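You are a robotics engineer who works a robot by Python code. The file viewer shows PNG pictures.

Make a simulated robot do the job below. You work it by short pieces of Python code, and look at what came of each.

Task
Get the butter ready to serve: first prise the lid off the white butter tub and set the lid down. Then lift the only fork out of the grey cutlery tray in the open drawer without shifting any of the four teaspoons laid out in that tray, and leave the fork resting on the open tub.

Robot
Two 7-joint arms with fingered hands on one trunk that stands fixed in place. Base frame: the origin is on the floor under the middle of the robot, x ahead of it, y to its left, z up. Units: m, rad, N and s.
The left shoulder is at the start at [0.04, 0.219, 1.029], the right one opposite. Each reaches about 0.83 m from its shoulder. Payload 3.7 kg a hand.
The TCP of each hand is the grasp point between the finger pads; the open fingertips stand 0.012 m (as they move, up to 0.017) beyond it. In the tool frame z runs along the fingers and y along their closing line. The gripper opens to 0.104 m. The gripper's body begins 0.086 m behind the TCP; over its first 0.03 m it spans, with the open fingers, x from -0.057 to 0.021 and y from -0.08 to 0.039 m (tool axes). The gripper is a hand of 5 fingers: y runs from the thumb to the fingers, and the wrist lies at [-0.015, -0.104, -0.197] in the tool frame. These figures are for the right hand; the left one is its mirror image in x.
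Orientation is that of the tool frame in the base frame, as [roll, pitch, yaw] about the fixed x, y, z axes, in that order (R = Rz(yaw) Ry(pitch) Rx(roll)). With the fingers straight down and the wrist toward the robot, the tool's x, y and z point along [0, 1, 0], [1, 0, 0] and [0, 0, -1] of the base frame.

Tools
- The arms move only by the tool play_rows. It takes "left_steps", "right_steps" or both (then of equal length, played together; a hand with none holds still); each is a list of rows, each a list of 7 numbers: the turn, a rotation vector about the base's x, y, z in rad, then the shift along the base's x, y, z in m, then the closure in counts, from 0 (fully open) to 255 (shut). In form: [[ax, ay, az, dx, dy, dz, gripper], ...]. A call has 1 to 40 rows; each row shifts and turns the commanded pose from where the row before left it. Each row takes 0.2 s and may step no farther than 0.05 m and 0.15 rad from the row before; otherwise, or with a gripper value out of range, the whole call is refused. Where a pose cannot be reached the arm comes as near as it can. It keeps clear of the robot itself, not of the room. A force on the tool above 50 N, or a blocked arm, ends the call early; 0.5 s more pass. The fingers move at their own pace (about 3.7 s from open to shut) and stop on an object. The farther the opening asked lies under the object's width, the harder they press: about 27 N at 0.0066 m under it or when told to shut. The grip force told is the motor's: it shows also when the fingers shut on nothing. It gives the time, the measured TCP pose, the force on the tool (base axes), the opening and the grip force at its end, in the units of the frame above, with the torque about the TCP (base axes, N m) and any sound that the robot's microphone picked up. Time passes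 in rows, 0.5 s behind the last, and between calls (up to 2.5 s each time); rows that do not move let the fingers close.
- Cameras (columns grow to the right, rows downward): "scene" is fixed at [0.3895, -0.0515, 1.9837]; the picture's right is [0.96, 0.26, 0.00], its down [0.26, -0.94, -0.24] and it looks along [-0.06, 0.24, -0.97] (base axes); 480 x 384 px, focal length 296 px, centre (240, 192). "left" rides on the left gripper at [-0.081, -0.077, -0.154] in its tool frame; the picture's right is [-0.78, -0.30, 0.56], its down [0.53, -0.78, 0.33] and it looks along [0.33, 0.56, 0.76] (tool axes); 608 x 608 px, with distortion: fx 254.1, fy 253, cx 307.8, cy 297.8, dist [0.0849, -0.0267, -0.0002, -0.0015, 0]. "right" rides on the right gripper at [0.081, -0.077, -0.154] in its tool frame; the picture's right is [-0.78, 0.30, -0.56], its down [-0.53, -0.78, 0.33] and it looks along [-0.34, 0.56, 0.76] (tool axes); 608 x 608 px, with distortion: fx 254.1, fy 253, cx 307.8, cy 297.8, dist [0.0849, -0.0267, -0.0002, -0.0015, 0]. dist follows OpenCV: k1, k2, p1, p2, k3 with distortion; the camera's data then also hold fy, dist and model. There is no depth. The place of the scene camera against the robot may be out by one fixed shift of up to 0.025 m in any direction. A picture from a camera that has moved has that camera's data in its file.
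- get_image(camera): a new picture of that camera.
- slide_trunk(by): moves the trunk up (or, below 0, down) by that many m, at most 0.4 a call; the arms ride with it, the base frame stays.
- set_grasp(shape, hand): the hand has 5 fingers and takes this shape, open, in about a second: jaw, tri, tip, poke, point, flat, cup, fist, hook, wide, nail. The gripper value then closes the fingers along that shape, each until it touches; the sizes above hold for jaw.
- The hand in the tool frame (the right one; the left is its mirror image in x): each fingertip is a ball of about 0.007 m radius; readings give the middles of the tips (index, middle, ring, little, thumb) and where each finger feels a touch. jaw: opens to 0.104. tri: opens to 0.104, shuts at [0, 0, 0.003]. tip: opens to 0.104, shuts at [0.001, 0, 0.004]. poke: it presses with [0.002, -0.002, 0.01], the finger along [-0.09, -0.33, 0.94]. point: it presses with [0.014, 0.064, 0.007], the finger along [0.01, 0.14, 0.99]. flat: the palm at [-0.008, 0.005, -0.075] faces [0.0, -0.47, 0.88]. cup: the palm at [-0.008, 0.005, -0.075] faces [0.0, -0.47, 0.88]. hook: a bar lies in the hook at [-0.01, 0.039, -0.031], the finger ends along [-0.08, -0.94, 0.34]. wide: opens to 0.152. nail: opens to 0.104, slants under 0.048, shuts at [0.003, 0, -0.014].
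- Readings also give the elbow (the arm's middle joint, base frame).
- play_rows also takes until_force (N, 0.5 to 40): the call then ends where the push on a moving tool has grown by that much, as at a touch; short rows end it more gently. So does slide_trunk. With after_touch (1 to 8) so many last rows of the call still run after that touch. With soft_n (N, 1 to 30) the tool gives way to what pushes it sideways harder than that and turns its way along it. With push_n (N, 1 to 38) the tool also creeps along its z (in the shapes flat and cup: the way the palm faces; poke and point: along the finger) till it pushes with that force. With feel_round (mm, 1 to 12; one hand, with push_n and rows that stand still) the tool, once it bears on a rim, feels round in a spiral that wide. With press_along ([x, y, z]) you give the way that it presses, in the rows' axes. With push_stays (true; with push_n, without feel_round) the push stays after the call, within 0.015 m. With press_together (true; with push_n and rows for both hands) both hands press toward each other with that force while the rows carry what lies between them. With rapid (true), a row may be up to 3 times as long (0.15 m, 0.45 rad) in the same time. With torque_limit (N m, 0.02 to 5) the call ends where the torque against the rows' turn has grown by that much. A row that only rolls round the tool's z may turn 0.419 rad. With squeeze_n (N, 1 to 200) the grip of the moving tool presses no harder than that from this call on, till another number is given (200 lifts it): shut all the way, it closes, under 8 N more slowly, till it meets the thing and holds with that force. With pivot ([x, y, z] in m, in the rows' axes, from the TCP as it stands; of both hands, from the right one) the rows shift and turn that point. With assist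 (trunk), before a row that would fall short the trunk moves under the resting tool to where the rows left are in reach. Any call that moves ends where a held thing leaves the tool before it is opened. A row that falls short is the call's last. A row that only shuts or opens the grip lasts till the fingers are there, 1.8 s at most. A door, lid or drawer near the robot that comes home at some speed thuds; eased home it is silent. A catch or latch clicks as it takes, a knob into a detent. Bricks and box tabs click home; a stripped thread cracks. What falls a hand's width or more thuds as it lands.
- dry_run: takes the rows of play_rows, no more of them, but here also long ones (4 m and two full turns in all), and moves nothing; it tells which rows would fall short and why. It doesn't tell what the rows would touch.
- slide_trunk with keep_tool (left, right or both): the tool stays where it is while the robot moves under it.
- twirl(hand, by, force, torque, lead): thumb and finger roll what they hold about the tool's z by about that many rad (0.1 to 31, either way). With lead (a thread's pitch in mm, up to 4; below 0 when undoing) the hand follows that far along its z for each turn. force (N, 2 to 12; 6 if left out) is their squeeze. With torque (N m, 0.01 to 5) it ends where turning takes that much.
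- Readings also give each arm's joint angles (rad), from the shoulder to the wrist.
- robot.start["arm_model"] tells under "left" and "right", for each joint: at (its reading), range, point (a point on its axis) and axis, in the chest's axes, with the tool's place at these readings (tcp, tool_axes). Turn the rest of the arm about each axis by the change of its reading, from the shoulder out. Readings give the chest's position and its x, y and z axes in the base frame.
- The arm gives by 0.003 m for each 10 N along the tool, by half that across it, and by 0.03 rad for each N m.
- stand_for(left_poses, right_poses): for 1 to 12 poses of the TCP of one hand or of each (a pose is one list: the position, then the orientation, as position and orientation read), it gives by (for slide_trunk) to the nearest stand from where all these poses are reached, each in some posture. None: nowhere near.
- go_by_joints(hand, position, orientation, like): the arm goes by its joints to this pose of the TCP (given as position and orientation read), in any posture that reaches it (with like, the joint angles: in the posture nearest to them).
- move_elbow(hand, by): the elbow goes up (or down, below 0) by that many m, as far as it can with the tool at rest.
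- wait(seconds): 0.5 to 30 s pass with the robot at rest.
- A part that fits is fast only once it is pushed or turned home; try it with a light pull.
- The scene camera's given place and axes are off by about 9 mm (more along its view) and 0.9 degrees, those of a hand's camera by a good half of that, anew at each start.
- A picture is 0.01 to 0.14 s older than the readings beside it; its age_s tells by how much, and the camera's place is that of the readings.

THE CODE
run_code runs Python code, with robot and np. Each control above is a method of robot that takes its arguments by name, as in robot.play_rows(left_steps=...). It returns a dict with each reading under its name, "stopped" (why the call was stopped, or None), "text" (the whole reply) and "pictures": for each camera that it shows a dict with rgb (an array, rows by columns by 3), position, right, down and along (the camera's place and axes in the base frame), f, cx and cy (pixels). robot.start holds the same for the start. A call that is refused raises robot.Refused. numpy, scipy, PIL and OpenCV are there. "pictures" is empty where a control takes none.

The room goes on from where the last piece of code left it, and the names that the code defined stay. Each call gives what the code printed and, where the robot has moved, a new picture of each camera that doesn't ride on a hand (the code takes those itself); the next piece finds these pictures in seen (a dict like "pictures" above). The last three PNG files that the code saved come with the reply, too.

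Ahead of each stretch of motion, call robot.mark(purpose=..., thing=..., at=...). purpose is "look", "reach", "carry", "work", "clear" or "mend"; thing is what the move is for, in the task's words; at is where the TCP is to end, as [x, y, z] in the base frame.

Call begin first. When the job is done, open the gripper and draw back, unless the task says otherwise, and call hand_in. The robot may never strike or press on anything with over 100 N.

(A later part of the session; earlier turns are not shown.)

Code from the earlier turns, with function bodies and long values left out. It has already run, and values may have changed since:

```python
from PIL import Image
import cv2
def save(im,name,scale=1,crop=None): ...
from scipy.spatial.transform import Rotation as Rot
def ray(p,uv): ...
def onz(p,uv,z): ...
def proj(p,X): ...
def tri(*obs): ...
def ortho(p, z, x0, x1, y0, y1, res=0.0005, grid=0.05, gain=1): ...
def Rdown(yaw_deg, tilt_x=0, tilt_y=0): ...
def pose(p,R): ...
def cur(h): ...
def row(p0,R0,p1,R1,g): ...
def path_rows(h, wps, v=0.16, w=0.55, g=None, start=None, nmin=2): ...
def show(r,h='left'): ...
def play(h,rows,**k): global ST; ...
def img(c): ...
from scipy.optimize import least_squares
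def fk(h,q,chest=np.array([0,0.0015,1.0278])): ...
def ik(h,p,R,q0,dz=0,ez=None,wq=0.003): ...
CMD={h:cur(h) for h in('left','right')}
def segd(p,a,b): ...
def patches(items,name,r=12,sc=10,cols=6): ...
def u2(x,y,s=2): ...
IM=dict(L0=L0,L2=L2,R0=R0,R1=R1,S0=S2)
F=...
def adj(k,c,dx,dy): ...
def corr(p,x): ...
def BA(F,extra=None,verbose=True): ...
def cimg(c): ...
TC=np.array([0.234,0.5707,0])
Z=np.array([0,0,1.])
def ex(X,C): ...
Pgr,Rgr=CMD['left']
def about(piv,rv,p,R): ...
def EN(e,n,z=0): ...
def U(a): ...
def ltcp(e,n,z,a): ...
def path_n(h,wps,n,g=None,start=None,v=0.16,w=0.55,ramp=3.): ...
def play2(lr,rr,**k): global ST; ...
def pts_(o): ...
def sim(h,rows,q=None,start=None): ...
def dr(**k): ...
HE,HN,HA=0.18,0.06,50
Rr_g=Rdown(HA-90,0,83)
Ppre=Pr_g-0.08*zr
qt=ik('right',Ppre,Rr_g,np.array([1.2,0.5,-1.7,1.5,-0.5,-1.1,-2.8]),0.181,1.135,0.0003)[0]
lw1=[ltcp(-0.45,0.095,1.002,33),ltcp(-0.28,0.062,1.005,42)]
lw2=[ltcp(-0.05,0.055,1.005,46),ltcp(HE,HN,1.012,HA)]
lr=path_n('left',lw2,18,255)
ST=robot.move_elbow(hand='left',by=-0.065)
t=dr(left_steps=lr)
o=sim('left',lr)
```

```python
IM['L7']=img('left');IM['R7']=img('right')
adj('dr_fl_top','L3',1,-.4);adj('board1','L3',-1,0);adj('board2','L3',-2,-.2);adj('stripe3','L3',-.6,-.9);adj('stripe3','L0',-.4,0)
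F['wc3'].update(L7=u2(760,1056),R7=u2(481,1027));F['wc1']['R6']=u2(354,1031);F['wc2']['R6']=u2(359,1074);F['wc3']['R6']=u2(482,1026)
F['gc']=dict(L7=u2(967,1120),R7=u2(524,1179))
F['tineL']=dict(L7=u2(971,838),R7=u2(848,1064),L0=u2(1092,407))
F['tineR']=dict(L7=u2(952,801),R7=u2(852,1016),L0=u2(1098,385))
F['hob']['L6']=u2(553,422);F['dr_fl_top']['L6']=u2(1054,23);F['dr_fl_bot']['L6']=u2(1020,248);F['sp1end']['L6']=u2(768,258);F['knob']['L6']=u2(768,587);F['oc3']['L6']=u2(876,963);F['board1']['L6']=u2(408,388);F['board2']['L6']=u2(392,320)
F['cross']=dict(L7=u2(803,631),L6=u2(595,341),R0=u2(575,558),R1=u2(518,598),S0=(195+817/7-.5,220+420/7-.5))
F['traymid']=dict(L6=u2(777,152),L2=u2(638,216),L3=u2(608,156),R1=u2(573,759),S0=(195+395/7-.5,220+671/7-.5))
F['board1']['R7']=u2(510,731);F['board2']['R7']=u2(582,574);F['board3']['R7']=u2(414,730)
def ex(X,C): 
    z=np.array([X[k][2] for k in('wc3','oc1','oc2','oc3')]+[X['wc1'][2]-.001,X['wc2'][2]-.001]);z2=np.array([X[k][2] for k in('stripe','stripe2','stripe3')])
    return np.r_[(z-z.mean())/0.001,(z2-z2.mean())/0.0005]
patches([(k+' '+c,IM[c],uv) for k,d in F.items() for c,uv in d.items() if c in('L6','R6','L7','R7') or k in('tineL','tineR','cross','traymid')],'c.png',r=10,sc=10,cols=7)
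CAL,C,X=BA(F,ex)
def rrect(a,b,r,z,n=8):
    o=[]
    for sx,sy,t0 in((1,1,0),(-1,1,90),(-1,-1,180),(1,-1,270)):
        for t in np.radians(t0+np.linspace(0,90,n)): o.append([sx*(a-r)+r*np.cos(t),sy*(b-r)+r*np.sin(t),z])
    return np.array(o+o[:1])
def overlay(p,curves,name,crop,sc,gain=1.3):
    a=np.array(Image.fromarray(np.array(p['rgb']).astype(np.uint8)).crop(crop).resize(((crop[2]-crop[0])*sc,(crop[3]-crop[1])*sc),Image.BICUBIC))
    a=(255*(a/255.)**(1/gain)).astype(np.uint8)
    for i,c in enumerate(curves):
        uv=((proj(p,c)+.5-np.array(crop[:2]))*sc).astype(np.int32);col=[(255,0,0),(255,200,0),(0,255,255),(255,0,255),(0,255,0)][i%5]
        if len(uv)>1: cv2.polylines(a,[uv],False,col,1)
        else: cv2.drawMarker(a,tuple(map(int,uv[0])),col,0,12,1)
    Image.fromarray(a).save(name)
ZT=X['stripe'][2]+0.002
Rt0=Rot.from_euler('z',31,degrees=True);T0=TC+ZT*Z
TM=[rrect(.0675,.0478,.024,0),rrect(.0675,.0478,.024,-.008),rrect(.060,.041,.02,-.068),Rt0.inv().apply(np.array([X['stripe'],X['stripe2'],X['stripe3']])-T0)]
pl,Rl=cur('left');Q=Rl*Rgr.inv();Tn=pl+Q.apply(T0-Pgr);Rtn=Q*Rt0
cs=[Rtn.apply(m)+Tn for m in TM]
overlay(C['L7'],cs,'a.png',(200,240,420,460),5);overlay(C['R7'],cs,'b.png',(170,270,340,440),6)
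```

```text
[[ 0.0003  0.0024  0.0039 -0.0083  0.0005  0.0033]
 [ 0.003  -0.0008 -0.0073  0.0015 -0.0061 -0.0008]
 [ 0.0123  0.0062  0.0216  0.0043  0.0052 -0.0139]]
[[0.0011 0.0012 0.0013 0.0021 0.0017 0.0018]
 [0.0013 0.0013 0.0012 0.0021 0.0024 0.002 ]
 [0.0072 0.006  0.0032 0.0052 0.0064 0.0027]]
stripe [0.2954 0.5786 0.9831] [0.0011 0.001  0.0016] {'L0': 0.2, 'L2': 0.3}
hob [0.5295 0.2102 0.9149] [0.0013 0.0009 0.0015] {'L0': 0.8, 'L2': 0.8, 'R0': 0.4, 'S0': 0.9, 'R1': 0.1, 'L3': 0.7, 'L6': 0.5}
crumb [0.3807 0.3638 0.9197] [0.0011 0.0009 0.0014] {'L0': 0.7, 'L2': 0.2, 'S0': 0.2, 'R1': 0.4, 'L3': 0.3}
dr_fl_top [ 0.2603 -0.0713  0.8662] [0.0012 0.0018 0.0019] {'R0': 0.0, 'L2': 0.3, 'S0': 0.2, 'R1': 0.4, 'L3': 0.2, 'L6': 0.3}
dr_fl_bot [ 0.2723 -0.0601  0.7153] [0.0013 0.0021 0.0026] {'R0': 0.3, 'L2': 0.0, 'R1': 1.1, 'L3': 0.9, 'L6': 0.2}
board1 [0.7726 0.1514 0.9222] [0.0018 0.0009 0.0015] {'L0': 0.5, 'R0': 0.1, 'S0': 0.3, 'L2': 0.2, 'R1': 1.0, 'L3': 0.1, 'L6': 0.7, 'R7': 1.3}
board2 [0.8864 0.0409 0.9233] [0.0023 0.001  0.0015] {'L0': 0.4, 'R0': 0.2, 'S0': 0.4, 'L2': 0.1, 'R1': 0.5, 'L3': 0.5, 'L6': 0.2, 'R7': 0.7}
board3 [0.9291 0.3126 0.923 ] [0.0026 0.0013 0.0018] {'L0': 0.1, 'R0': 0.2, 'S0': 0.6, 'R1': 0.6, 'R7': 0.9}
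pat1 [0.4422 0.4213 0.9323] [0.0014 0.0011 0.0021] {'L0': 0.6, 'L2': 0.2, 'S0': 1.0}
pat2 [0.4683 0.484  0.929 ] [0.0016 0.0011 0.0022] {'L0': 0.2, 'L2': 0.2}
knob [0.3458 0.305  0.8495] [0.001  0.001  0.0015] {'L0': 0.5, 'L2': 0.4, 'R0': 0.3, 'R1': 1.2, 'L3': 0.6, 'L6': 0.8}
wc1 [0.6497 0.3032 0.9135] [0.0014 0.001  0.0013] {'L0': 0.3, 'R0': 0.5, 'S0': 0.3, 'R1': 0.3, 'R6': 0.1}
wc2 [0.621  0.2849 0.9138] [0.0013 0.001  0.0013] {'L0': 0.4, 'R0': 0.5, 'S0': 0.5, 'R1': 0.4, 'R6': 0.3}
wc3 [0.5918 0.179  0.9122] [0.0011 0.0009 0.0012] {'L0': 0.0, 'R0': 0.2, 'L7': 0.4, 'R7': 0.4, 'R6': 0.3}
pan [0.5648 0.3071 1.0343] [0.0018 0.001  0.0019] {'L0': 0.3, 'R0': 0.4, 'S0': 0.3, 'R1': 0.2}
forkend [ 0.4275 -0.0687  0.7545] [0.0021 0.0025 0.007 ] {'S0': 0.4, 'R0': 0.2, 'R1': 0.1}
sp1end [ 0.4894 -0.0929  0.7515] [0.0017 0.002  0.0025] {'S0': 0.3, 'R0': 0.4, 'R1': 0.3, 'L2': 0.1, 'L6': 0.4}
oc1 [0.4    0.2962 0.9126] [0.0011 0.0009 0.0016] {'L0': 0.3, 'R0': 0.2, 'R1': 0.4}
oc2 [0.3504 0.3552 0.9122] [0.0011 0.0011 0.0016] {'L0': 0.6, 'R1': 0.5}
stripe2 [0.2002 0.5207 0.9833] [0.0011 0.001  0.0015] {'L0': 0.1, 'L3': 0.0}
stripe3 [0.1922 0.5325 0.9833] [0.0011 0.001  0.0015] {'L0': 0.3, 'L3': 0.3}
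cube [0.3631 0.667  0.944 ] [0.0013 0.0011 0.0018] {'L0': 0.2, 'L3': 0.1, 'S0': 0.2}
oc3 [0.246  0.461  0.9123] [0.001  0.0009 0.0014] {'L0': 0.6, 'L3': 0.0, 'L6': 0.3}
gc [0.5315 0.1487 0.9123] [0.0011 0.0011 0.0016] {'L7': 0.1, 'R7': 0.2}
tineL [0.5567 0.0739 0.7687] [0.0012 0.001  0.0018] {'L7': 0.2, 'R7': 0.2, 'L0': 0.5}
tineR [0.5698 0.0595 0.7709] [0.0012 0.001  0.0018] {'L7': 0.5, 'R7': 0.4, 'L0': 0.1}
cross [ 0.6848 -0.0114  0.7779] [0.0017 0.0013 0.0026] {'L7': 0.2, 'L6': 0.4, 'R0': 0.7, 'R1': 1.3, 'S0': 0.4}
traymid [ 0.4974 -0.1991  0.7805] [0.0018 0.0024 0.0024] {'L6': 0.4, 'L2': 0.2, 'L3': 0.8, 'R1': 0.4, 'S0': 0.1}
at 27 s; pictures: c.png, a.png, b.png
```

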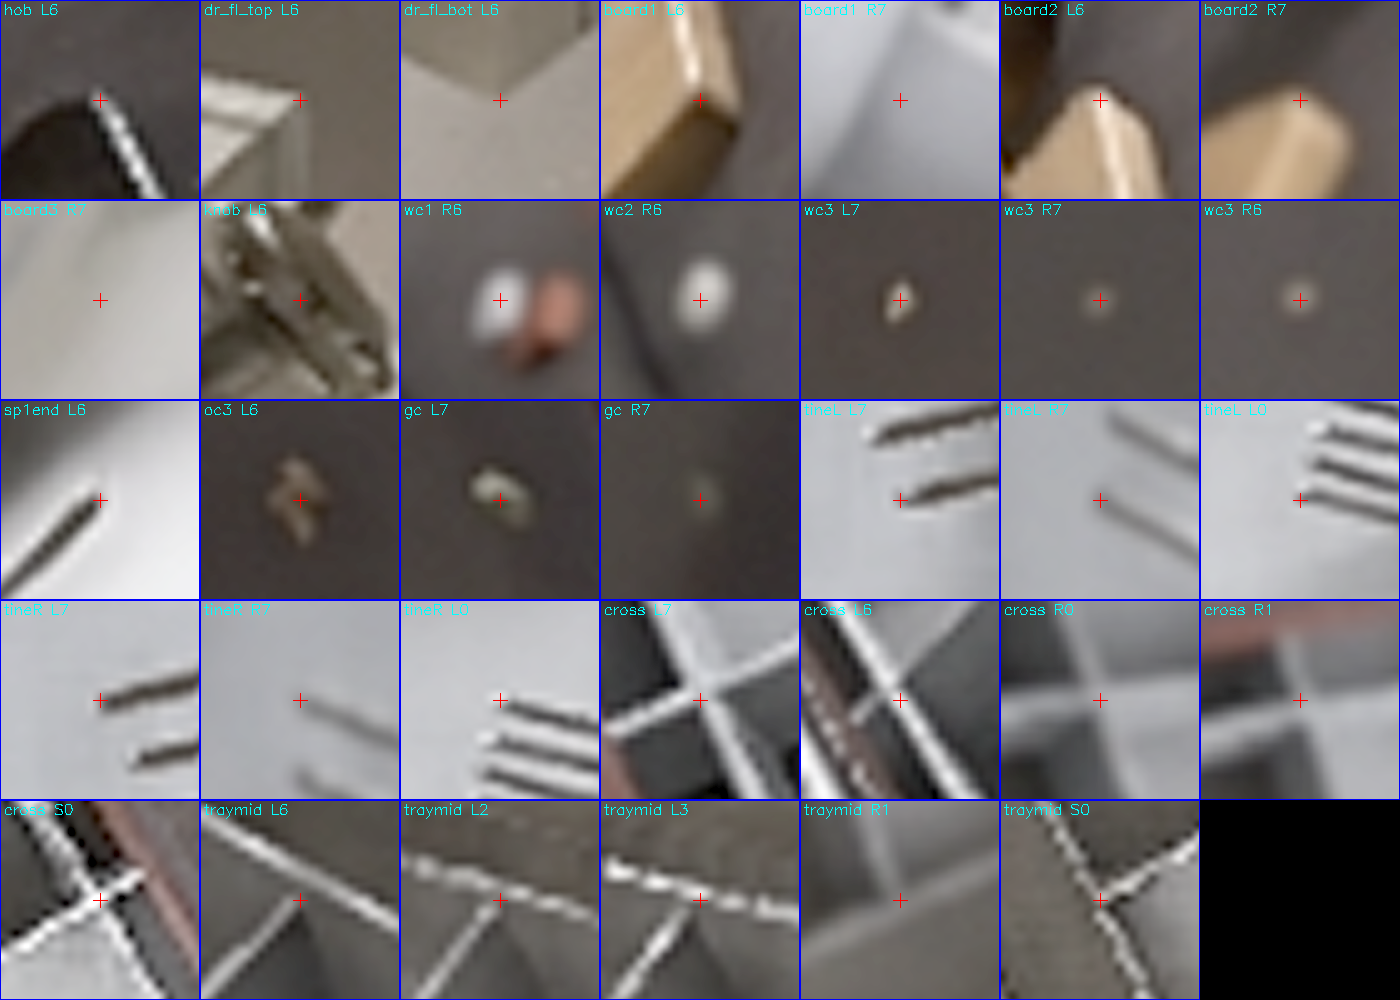

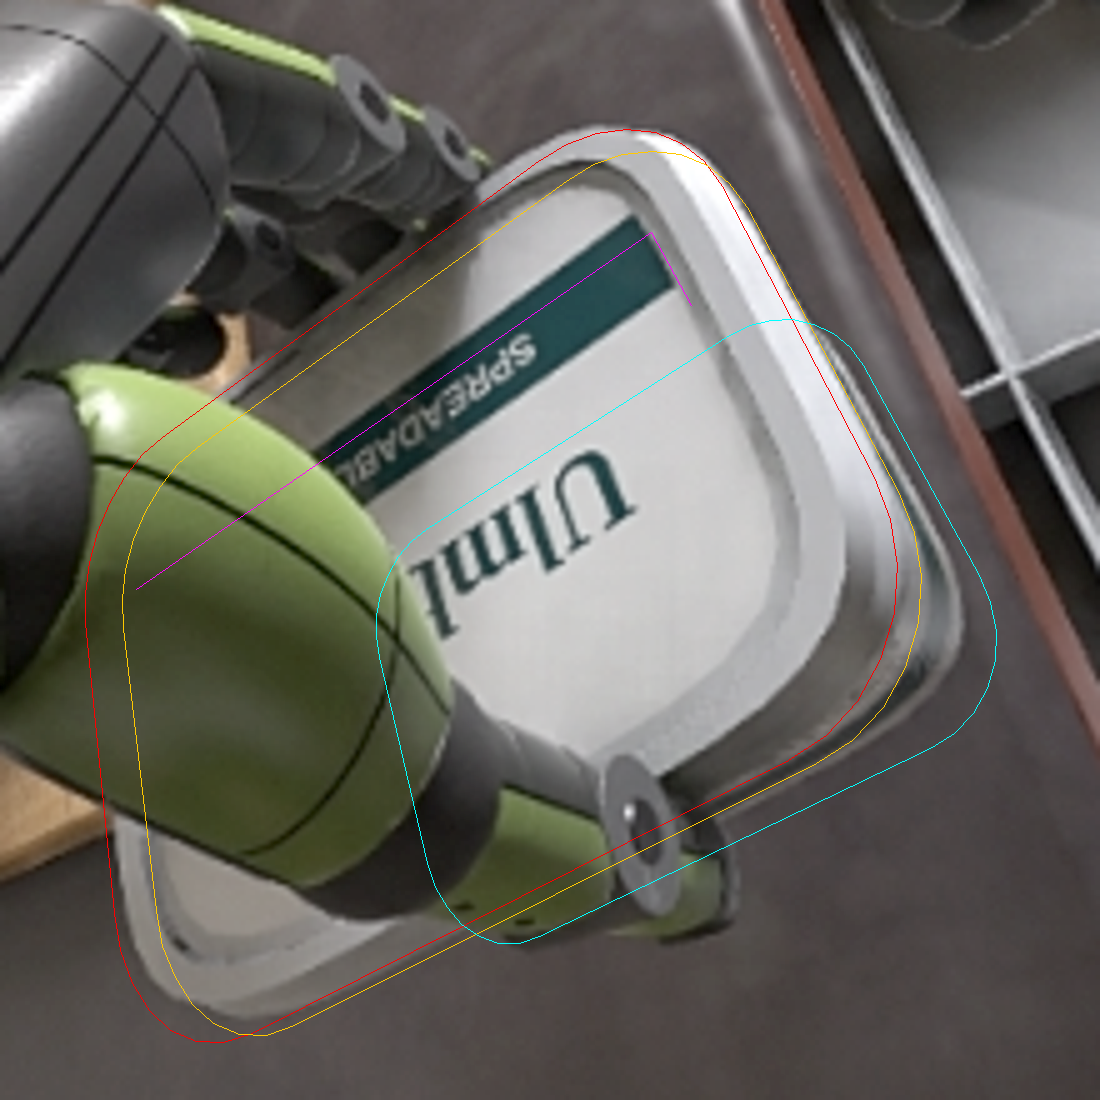

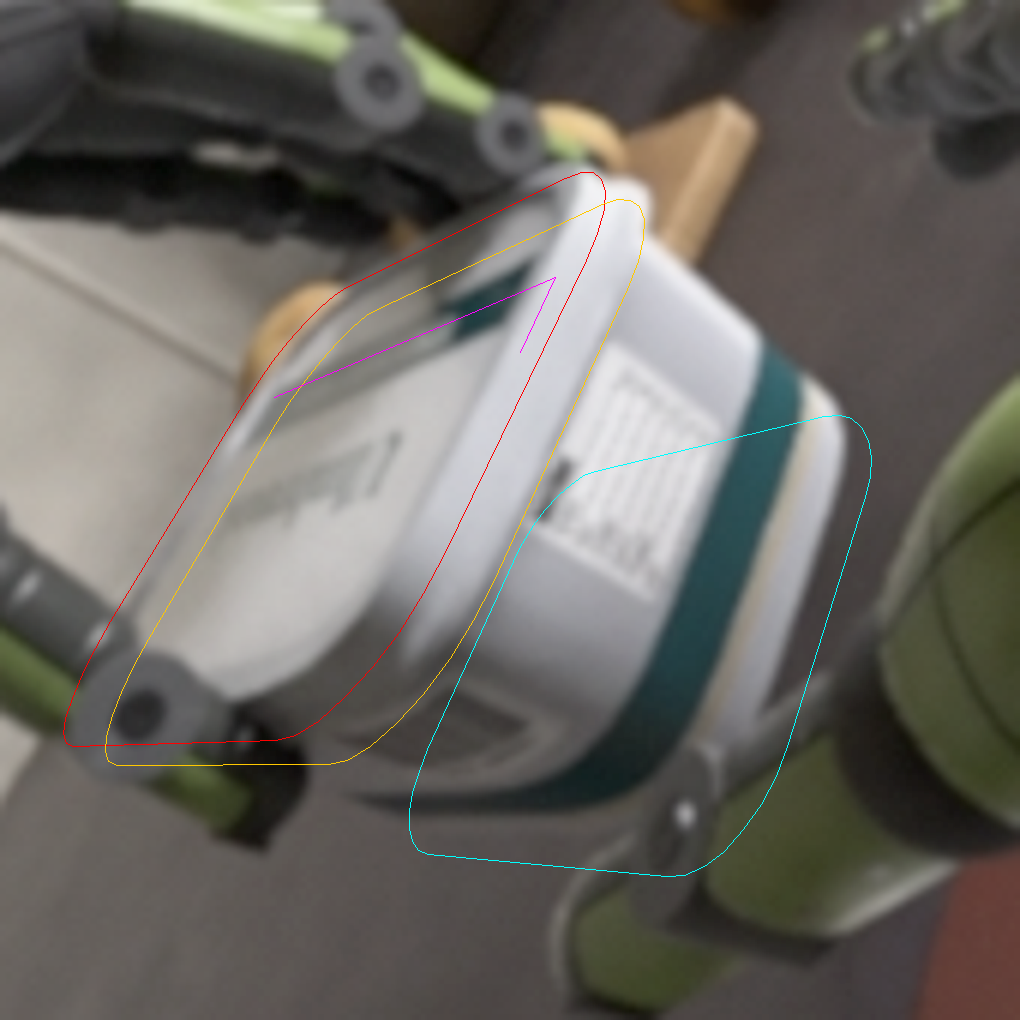

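```python
F['board1']['R6']=F['board1'].pop('R7');F['board3']['R6']=F['board3'].pop('R7')
adj('hob','L6',-.3,-.8);adj('wc2','R6',.2,-.7);adj('gc','L7',0,-.3);adj('gc','R7',.3,-.2);adj('cross','L7',0,-.5);adj('cross','L6',-1,-1);adj('cross','R0',-.3,-.5);adj('cross','S0',.4,.2);adj('traymid','L6',.5,-1.7);adj('traymid','L2',0,-.7);adj('traymid','L3',0,-.6);del F['knob']['L6']
CAL,C,X=BA(F,ex,False)
def cpx(pts,o,sc): return np.array(pts,float)/sc+np.array(o)-.5
def pdist(uv,poly):
    a=poly[:-1];d=poly[1:]-a
    t=np.clip(((uv[:,None]-a)*d).sum(2)/((d*d).sum(1)+1e-12),0,1)
    return np.linalg.norm(uv[:,None]-a-t[...,None]*d,axis=2).min(1)
obs=[('L7',0,cpx([(500,177),(560,135),(610,125),(660,160),(740,290),(797,440),(800,580),(760,655),(680,705),(118,850),(135,940)],(200,240),5)),
('L7',1,cpx([(720,170),(780,300),(838,450),(845,560),(815,660),(740,735),(670,778),(410,935),(300,1005),(240,1017)],(200,240),5)),
('L7',2,cpx([(962,610),(940,690),(860,755),(750,810)],(200,240),5)),
('R7',0,cpx([(585,190),(520,330),(440,480),(385,580),(300,665),(230,440),(330,305),(520,180)],(170,270),6)),
('R7',1,cpx([(652,205),(600,340),(530,500),(470,615),(400,685),(320,720)],(170,270),6)),
('R7',2,cpx([(845,440),(815,560),(770,700)],(170,270),6)),
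('L0',0,cpx([(170,520),(205,400),(300,240),(230,700),(370,980),(430,225),(600,435),(790,680),(832,850),(790,990)],(240,440),6)),
('L0',1,cpx([(400,162),(440,188),(878,800),(870,900)],(240,440),6)),
('L0',2,cpx([(540,188),(620,255),(750,410),(870,560),(908,660)],(240,440),6)),
('L3',0,cpx([(500,634),(600,562),(640,542),(444,830),(452,872)],(0,0),2)),
('L3',1,cpx([(748,710),(735,760),(690,795),(500,899),(550,884)],(0,0),2)),
('L3',2,cpx([(787,742),(770,780),(700,815)],(0,0),2))]
def model(s): return [rrect(s[0],s[1],s[2],0),rrect(s[0]+s[3],s[1]+s[3],s[2]+s[3],-s[4]),rrect(s[5],s[6],s[7],-s[8])]
def res(x):
    M=model(x[:9]);T0=x[9:12];R0_=Rot.from_euler('z',x[12]);T1=x[13:16];R1_=Rot.from_euler('xyz',x[16:19]);r=[]
    for c,i,uv in obs:
        T,R=(T1,R1_) if c[1]=='7' else (T0,R0_);r+=list(pdist(uv,proj(C[c],R.apply(M[i])+T)))
    S=R0_.inv().apply(np.array([X['stripe2'],X['stripe3']])-T0)
    r+=list(2*(proj(C['L7'],R1_.apply(S)+T1)-cpx([(637,214),(677,284)],(200,240),5)).ravel())
    return np.array(r)
x0=np.r_[.0675,.0475,.024,0,.008,.06,.041,.02,.068,T0,np.radians(31),Tn,Rtn.as_euler('xyz')]
s=least_squares(res,x0,x_scale=0.01,loss='soft_l1');x=s.x
print('shape',x[:9],'rms',np.sqrt((s.fun**2).mean()));print('orig',x[9:12],np.degrees(x[12]));print('now',x[13:16],np.degrees(x[16:19]),'assumed',Tn)
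TM=model(x[:9]);T0=x[9:12].copy();A0=np.degrees(x[12]);Tn=x[13:16].copy();Rtn=Rot.from_euler('xyz',x[16:19])
cs=[Rtn.apply(m)+Tn for m in TM]
overlay(C['L7'],cs,'a.png',(200,240,420,460),5);overlay(C['R7'],cs,'b.png',(170,270,340,440),6)
```

```text
[[ 0.0005  0.0024  0.0038 -0.0086  0.0005  0.0036]
 [ 0.0029 -0.0008 -0.0075  0.0012 -0.0057 -0.0013]
 [ 0.0127  0.0063  0.0215  0.0045  0.0045 -0.0135]]
[[0.0011 0.0012 0.0013 0.0021 0.0017 0.0018]
 [0.0013 0.0013 0.0012 0.0021 0.0024 0.002 ]
 [0.0071 0.0061 0.0032 0.0053 0.0064 0.0027]]
shape [0.0656 0.0456 0.0255 0.002  0.0109 0.0609 0.0421 0.0262 0.0637] rms 1.8372964761864417
orig [0.237  0.5697 0.985 ] 33.406514807503
now [0.6751 0.0831 1.0154] [ 2.2831  1.5321 53.5754] assumed [0.6698 0.0845 1.0151]
at 27 s; pictures: a.png, b.png
```

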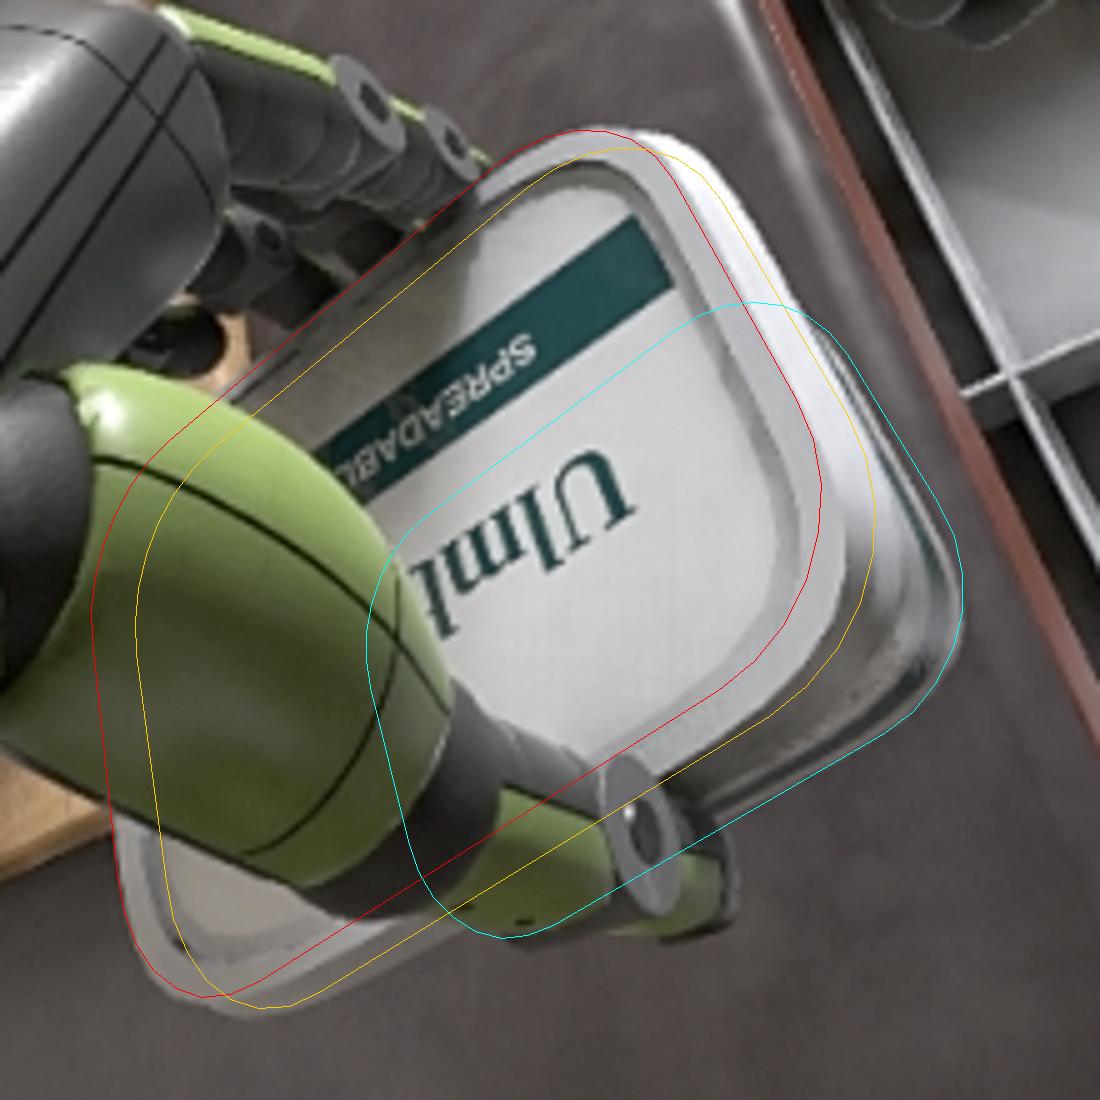

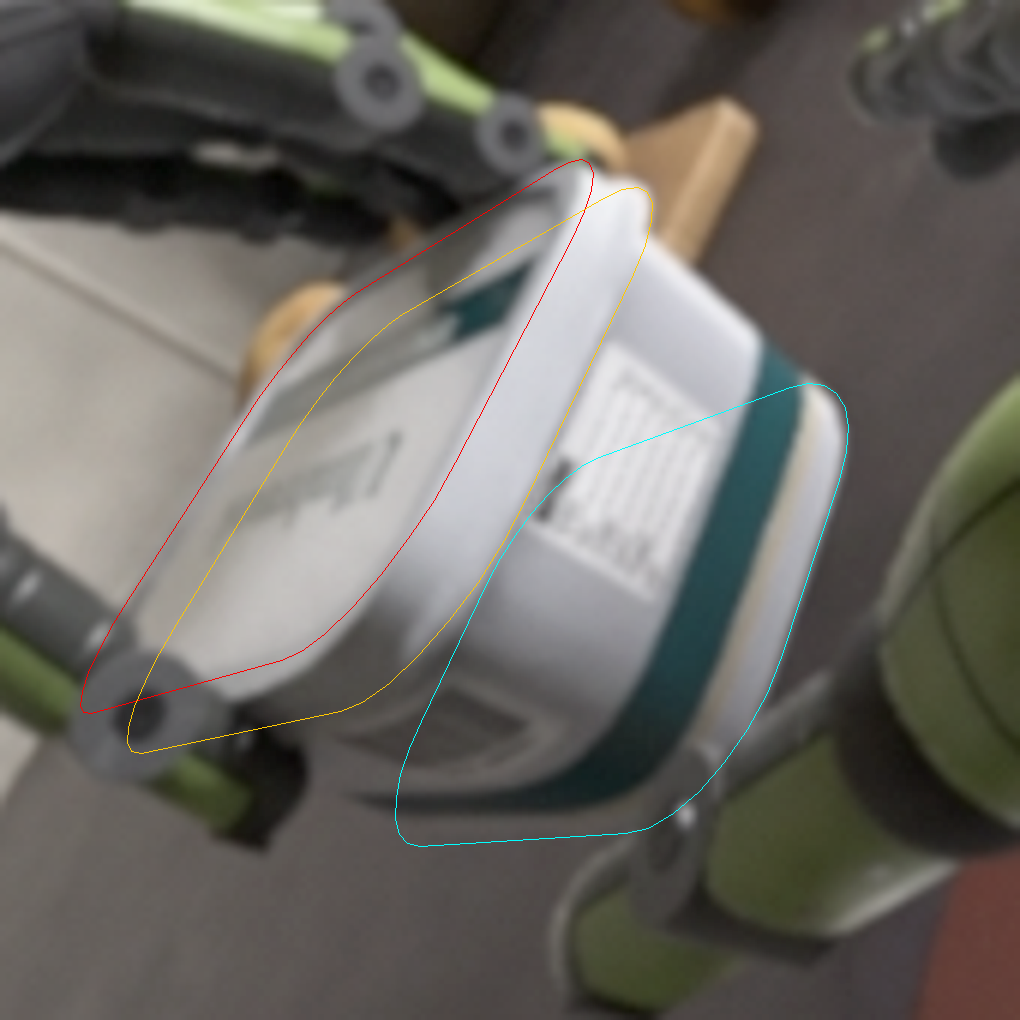

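```python
def sup(a,b,n,z,sh=0):
    t=np.linspace(0,2*np.pi,121);c,s_=np.cos(t),np.sin(t);r=(np.abs(c)**n+np.abs(s_)**n)**(-1/n)
    return np.stack([a*r*c,b*r*s_,np.full(len(t),z)],1)
def model(s): return [sup(s[0],s[1],s[2]*200,0),sup(s[0]+s[3],s[1]+s[3],s[2]*200,-s[4]),sup(s[5],s[6],s[7]*200,-s[8])]
s=least_squares(res,x0,x_scale=0.01,loss='soft_l1');x=s.x
print('shape',x[:9],'rms',np.sqrt((s.fun**2).mean()));print('orig',x[9:12],np.degrees(x[12]));print('now',x[13:16],np.degrees(x[16:19]));print(s.fun.round(1))
TM=model(x[:9]);T0=x[9:12].copy();A0=np.degrees(x[12]);Tn=x[13:16].copy();Rtn=Rot.from_euler('xyz',x[16:19])
cs=[Rtn.apply(m)+Tn for m in TM];cs0=[Rot.from_euler('z',x[12]).apply(m)+T0 for m in TM]
overlay(C['L7'],cs,'a.png',(200,240,420,460),5);overlay(C['L0'],cs0,'b.png',(240,440,420,608),6);overlay(C['L3'],cs0,'c.png',(200,240,420,460),5)
```

```text
shape [0.0657 0.0461 0.0235 0.0018 0.0108 0.0573 0.0417 0.0274 0.0659] rms 1.9151174059265719
orig [0.2372 0.5698 0.9846] 33.51240058677241
now [0.6749 0.0833 1.0154] [ 1.9613  1.5959 53.5975]
[ 1.8  0.1  1.   0.6  0.7  2.9  1.8  0.7  2.1  0.5  0.2  3.9  0.1  4.4
  6.6  1.6  0.2  0.4  1.   1.5  2.4  0.   1.2  1.5  0.2  0.9  0.7  0.9
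  0.6  2.1  0.2  1.2  1.3  0.2  0.2  0.7  1.7  1.3  0.5  0.5  0.5  0.7
  0.4  0.2  1.3  0.3  3.6  1.3  0.3  1.3  0.5  1.1  1.4  1.   2.   3.6
  2.2  1.6  3.   3.1  0.2  0.2  1.7  0.4  0.8  0.2  7.6  3.3  3.1  0.5
  0.8  0.2  2.6  0.3  0.2  0.1 -0.5  0.2]
at 27 s; pictures: a.png, b.png, c.png
```

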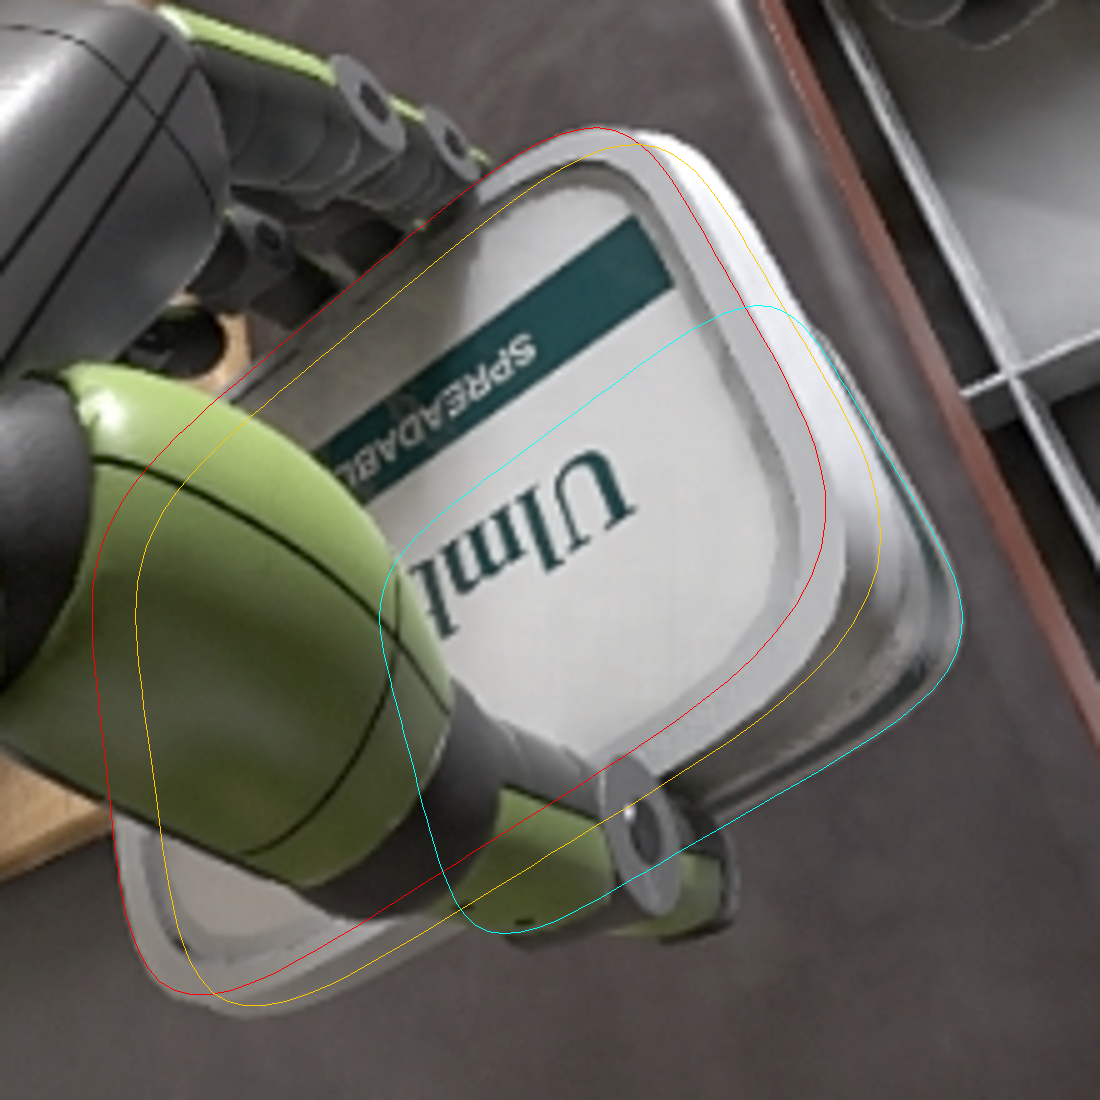

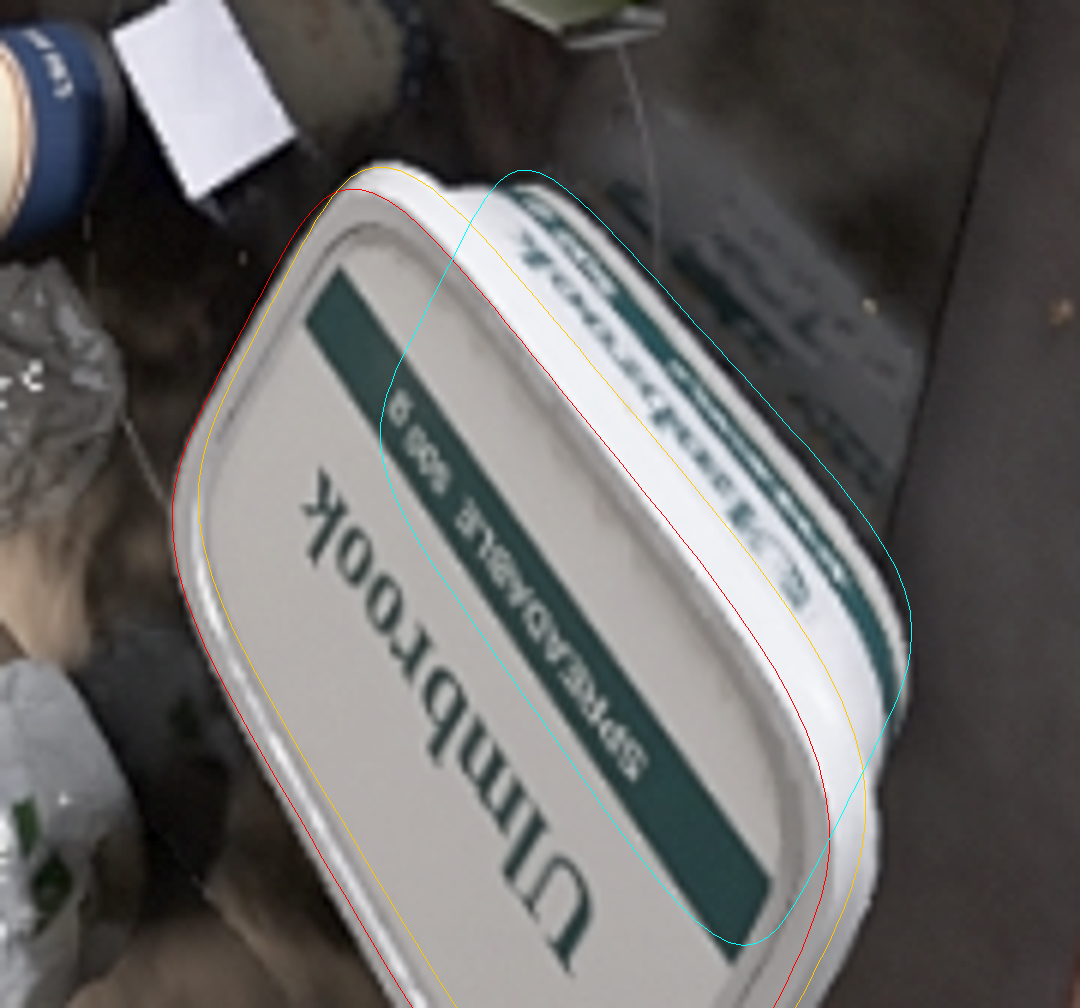

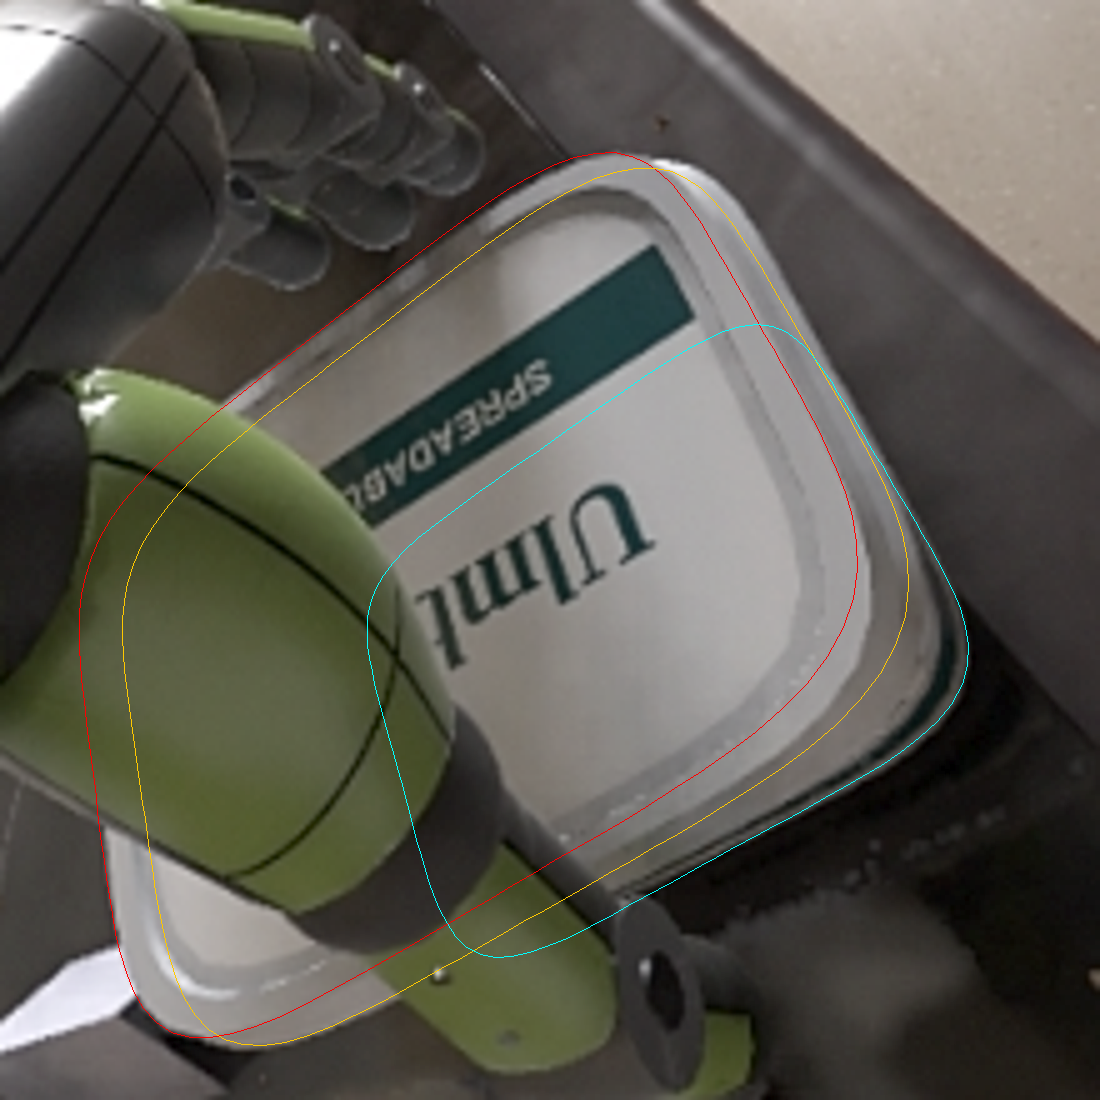

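```python
obs[0]=('L7',0,cpx([(500,177),(560,135),(610,125),(660,160),(740,290),(838,480),(845,560),(815,660),(740,735),(670,778),(410,935),(300,1005),(240,1017),(118,850),(135,940)],(200,240),5))
obs[1]=('L7',1,cpx([(720,170),(785,295)],(200,240),5))
obs[10]=('L3',0,obs[10][2])
obs[3]=('R7',0,cpx([(595,190),(535,330),(460,480),(405,580),(230,440),(330,305),(520,180)],(170,270),6))
def model(s): return [rrect(s[0],s[1],s[2],0),rrect(s[0]+s[3],s[1]+s[3],s[2]+s[3],-s[4]),rrect(s[5],s[6],s[7],-s[8])]
s=least_squares(res,x0,x_scale=0.01,loss='soft_l1');x=s.x
print('shape',x[:9],'rms',np.sqrt((s.fun**2).mean()));print('orig',x[9:12],np.degrees(x[12]));print('now',x[13:16],np.degrees(x[16:19]))
TM=model(x[:9]);T0=x[9:12].copy();A0=np.degrees(x[12]);Tn=x[13:16].copy();Rtn=Rot.from_euler('xyz',x[16:19])
cs=[Rtn.apply(m)+Tn for m in TM]
overlay(C['L7'],cs,'a.png',(200,240,420,460),4);overlay(C['R7'],cs,'b.png',(170,270,340,440),5)
```

```text
shape [0.0654 0.0475 0.026  0.0036 0.0086 0.0584 0.0404 0.0226 0.0645] rms 1.0638628368742067
orig [0.2359 0.5705 0.9842] 31.902987201777847
now [0.6724 0.0839 1.0152] [ 1.016   0.9765 53.1409]
at 27 s; pictures: a.png, b.png
```

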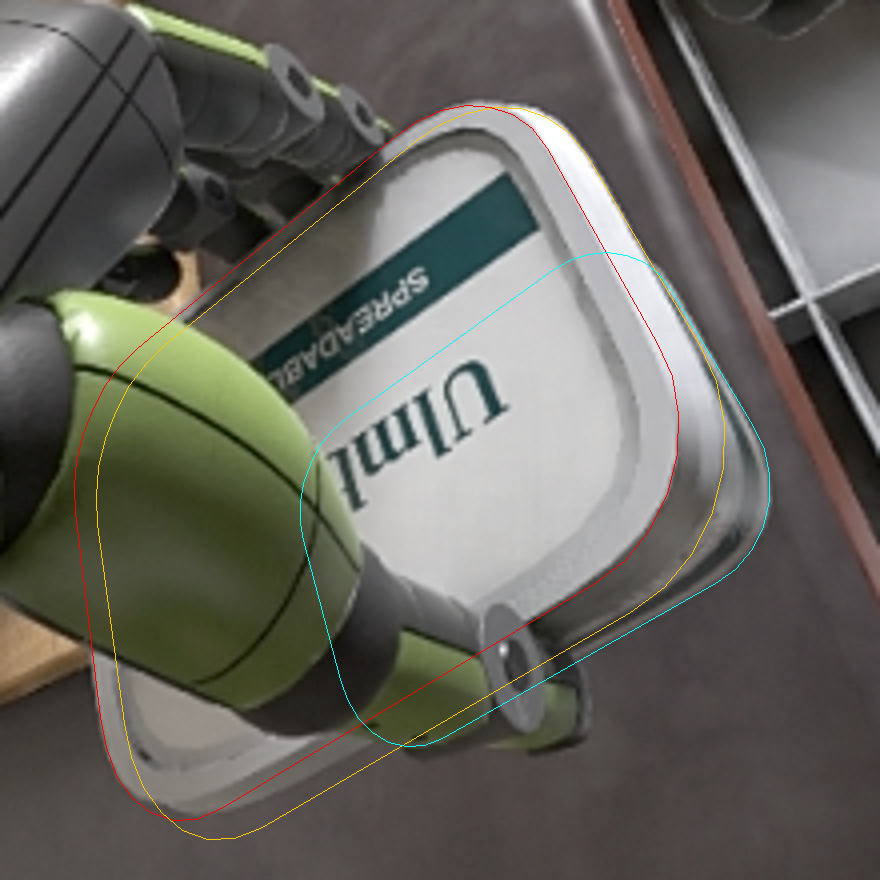

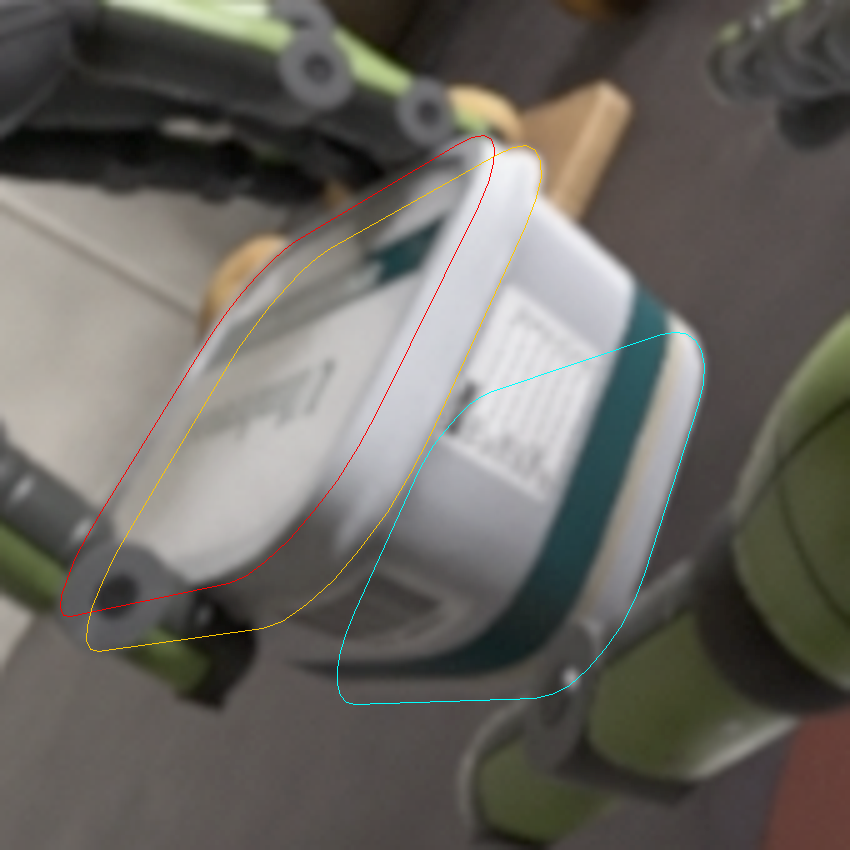

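```python
HA=52;uh=U(HA);yh=U(HA-90)
Rr_g=Rdown(HA-90,0,85);Pr_g=np.array([0.672,0.084,0.978])-0.024*uh
robot.mark(purpose='reach',thing='white butter tub',at=[float(v) for v in Pr_g])
CMD['right']=cur('right')
rr=path_rows('right',[(Pr_g-0.045*uh+0.001*Z,Rr_g),(Pr_g,Rr_g)],v=0.07,g=0)
t=dr(right_steps=rr);print(t)
if t.startswith('every'):
    r=play('right',rr);print(ST['left_ft_force'],ST['left_position'])
    L8=cimg('left');R8=cimg('right');save(L8,'a.png',3,(180,160,560,500));save(R8,'b.png',3,(140,180,480,520))
```

```text
every row is in reach
right 
t: 29.6
right_position: [0.6551, 0.0663, 0.9794]
right_orientation: [3.105, -1.48, 0.945]
right_ft_force: [0.2, -0.2, -0.2]
right_moment: [0.02, -0.02, -0.01]
right_opening: 0.1038
right_grasp_force: 0.1
right_shape: jaw
right_fingertips: [[0.0053, 0.0586, 0.0032], [-0.0104, 0.0583, 0.0046], [-0.0284, 0.059, -0.0003], [-0.0432, 0.0568, -0.0197], [-0.0004, -0.059, 0.0021]]
right_joint angles: [1.3, 0.206, -1.939, 1.335, -0.414, -0.998, -2.69]
right_elbow: [0.3429, -0.2651, 1.1203]
right joints allow a turn about the tool's z of: [1.396, -1.745]
trunk travel left (down, up): [-0.446, 0.025]
chest position: [0.0048, -0.001, 1.2092]
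[-0.6, 0.3, -4.2] [0.6547, 0.069, 1.0094]
at 30 s; pictures: scene, a.png, b.png
```

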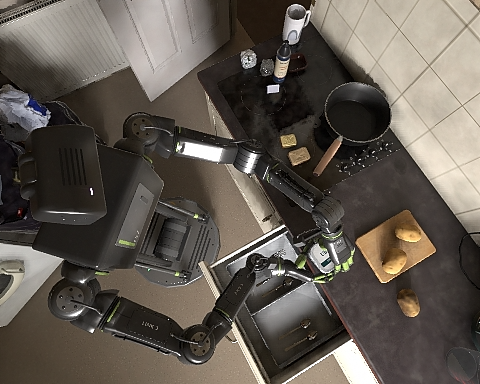

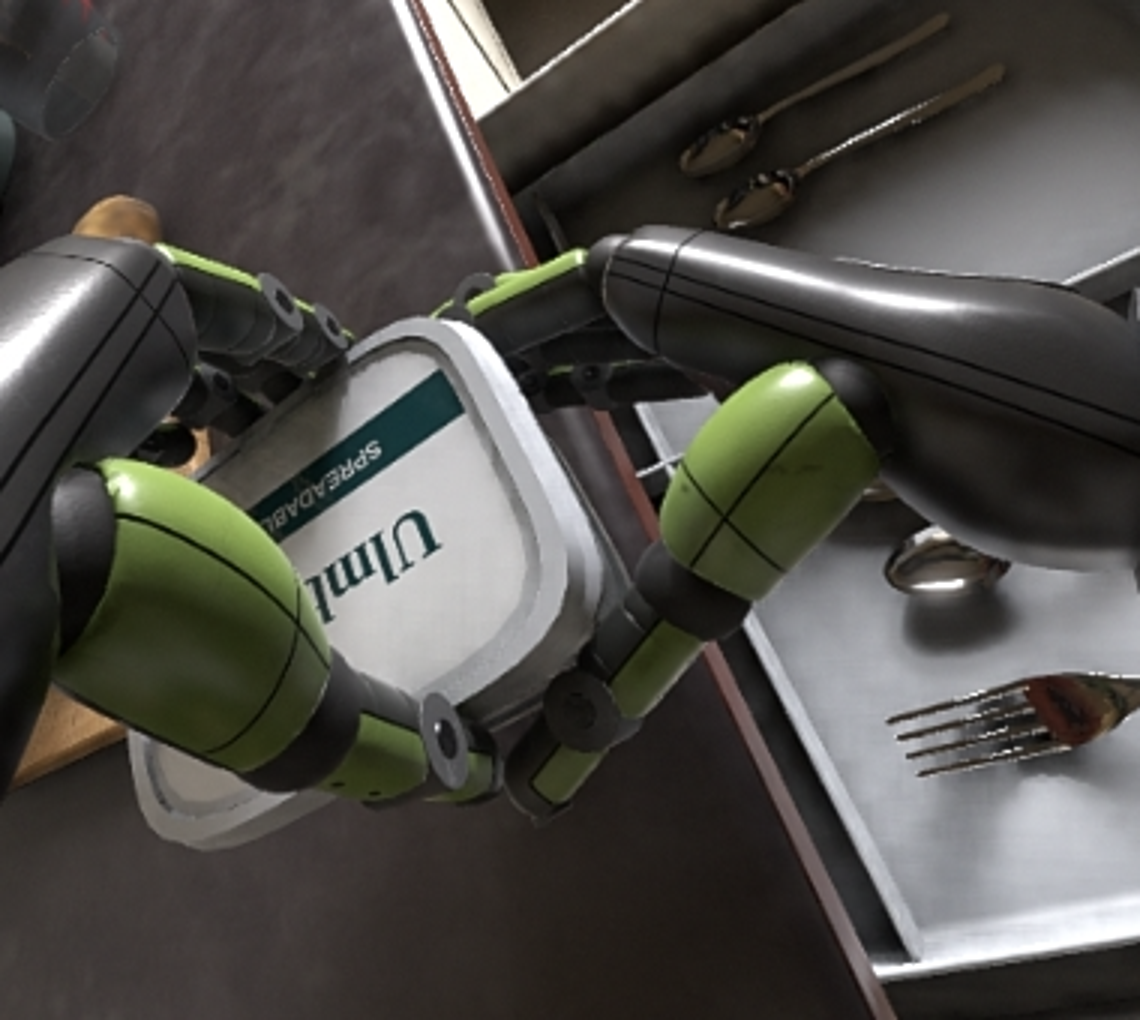

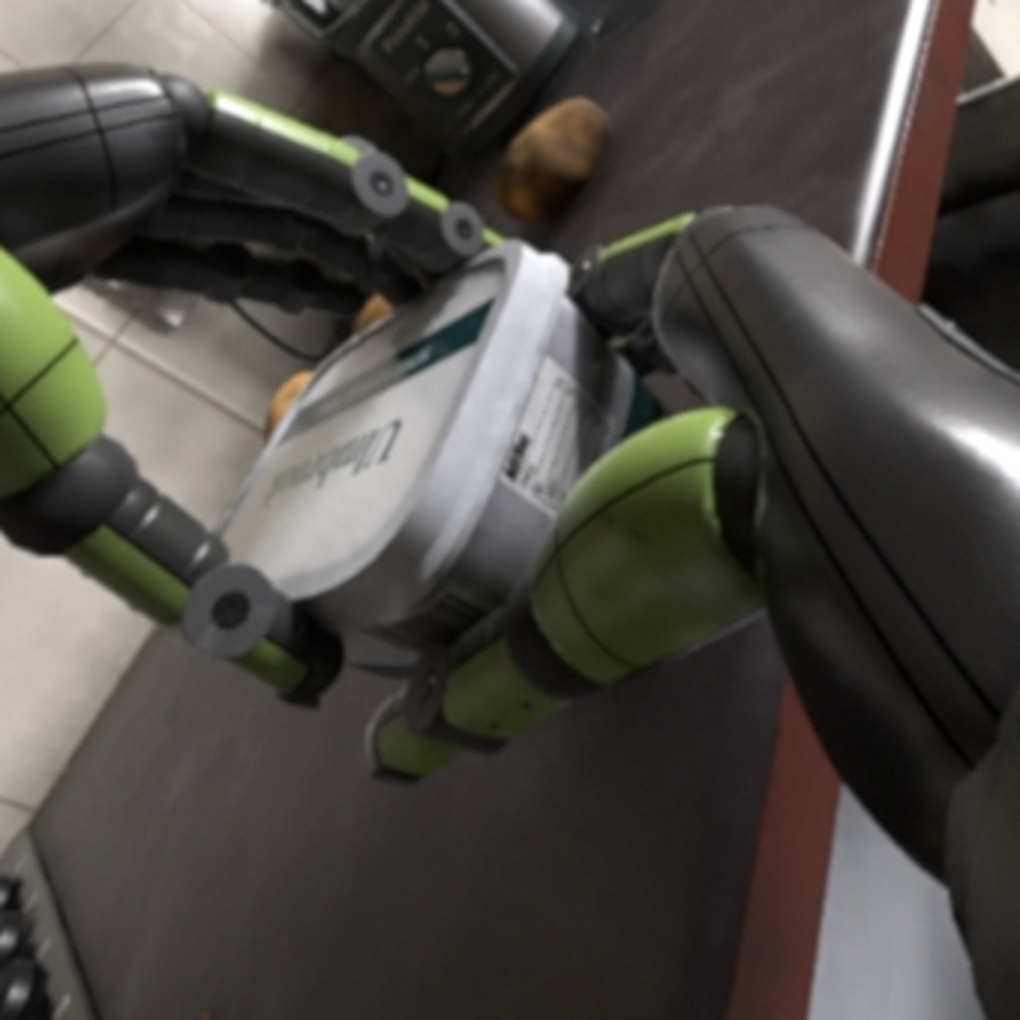

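```python
x0_,y1_,rs=0.56,0.15,0.00018
im=ortho(L8,0.982,x0_,0.73,-0.02,y1_,rs,0.01,1.6)
def dr_(im,P,col):
    uv=np.stack([(P[:,0]-x0_)/rs,(y1_-P[:,1])/rs],1).astype(np.int32);cv2.polylines(im,[uv],False,col,2)
dr_(im,Rtn.apply(rrect(.0605,.0425,.0235,-.033))+Tn,(255,0,0))
p,R=cur('right')
for t in ST['right_fingertips']:
    c=p+R.apply(t);a_=np.linspace(0,6.3,30);dr_(im,c+0.007*np.stack([np.cos(a_),np.sin(a_),0*a_],1),(255,0,255))
save(im,'a.png')
```

```text
at 30 s; pictures: a.png
```

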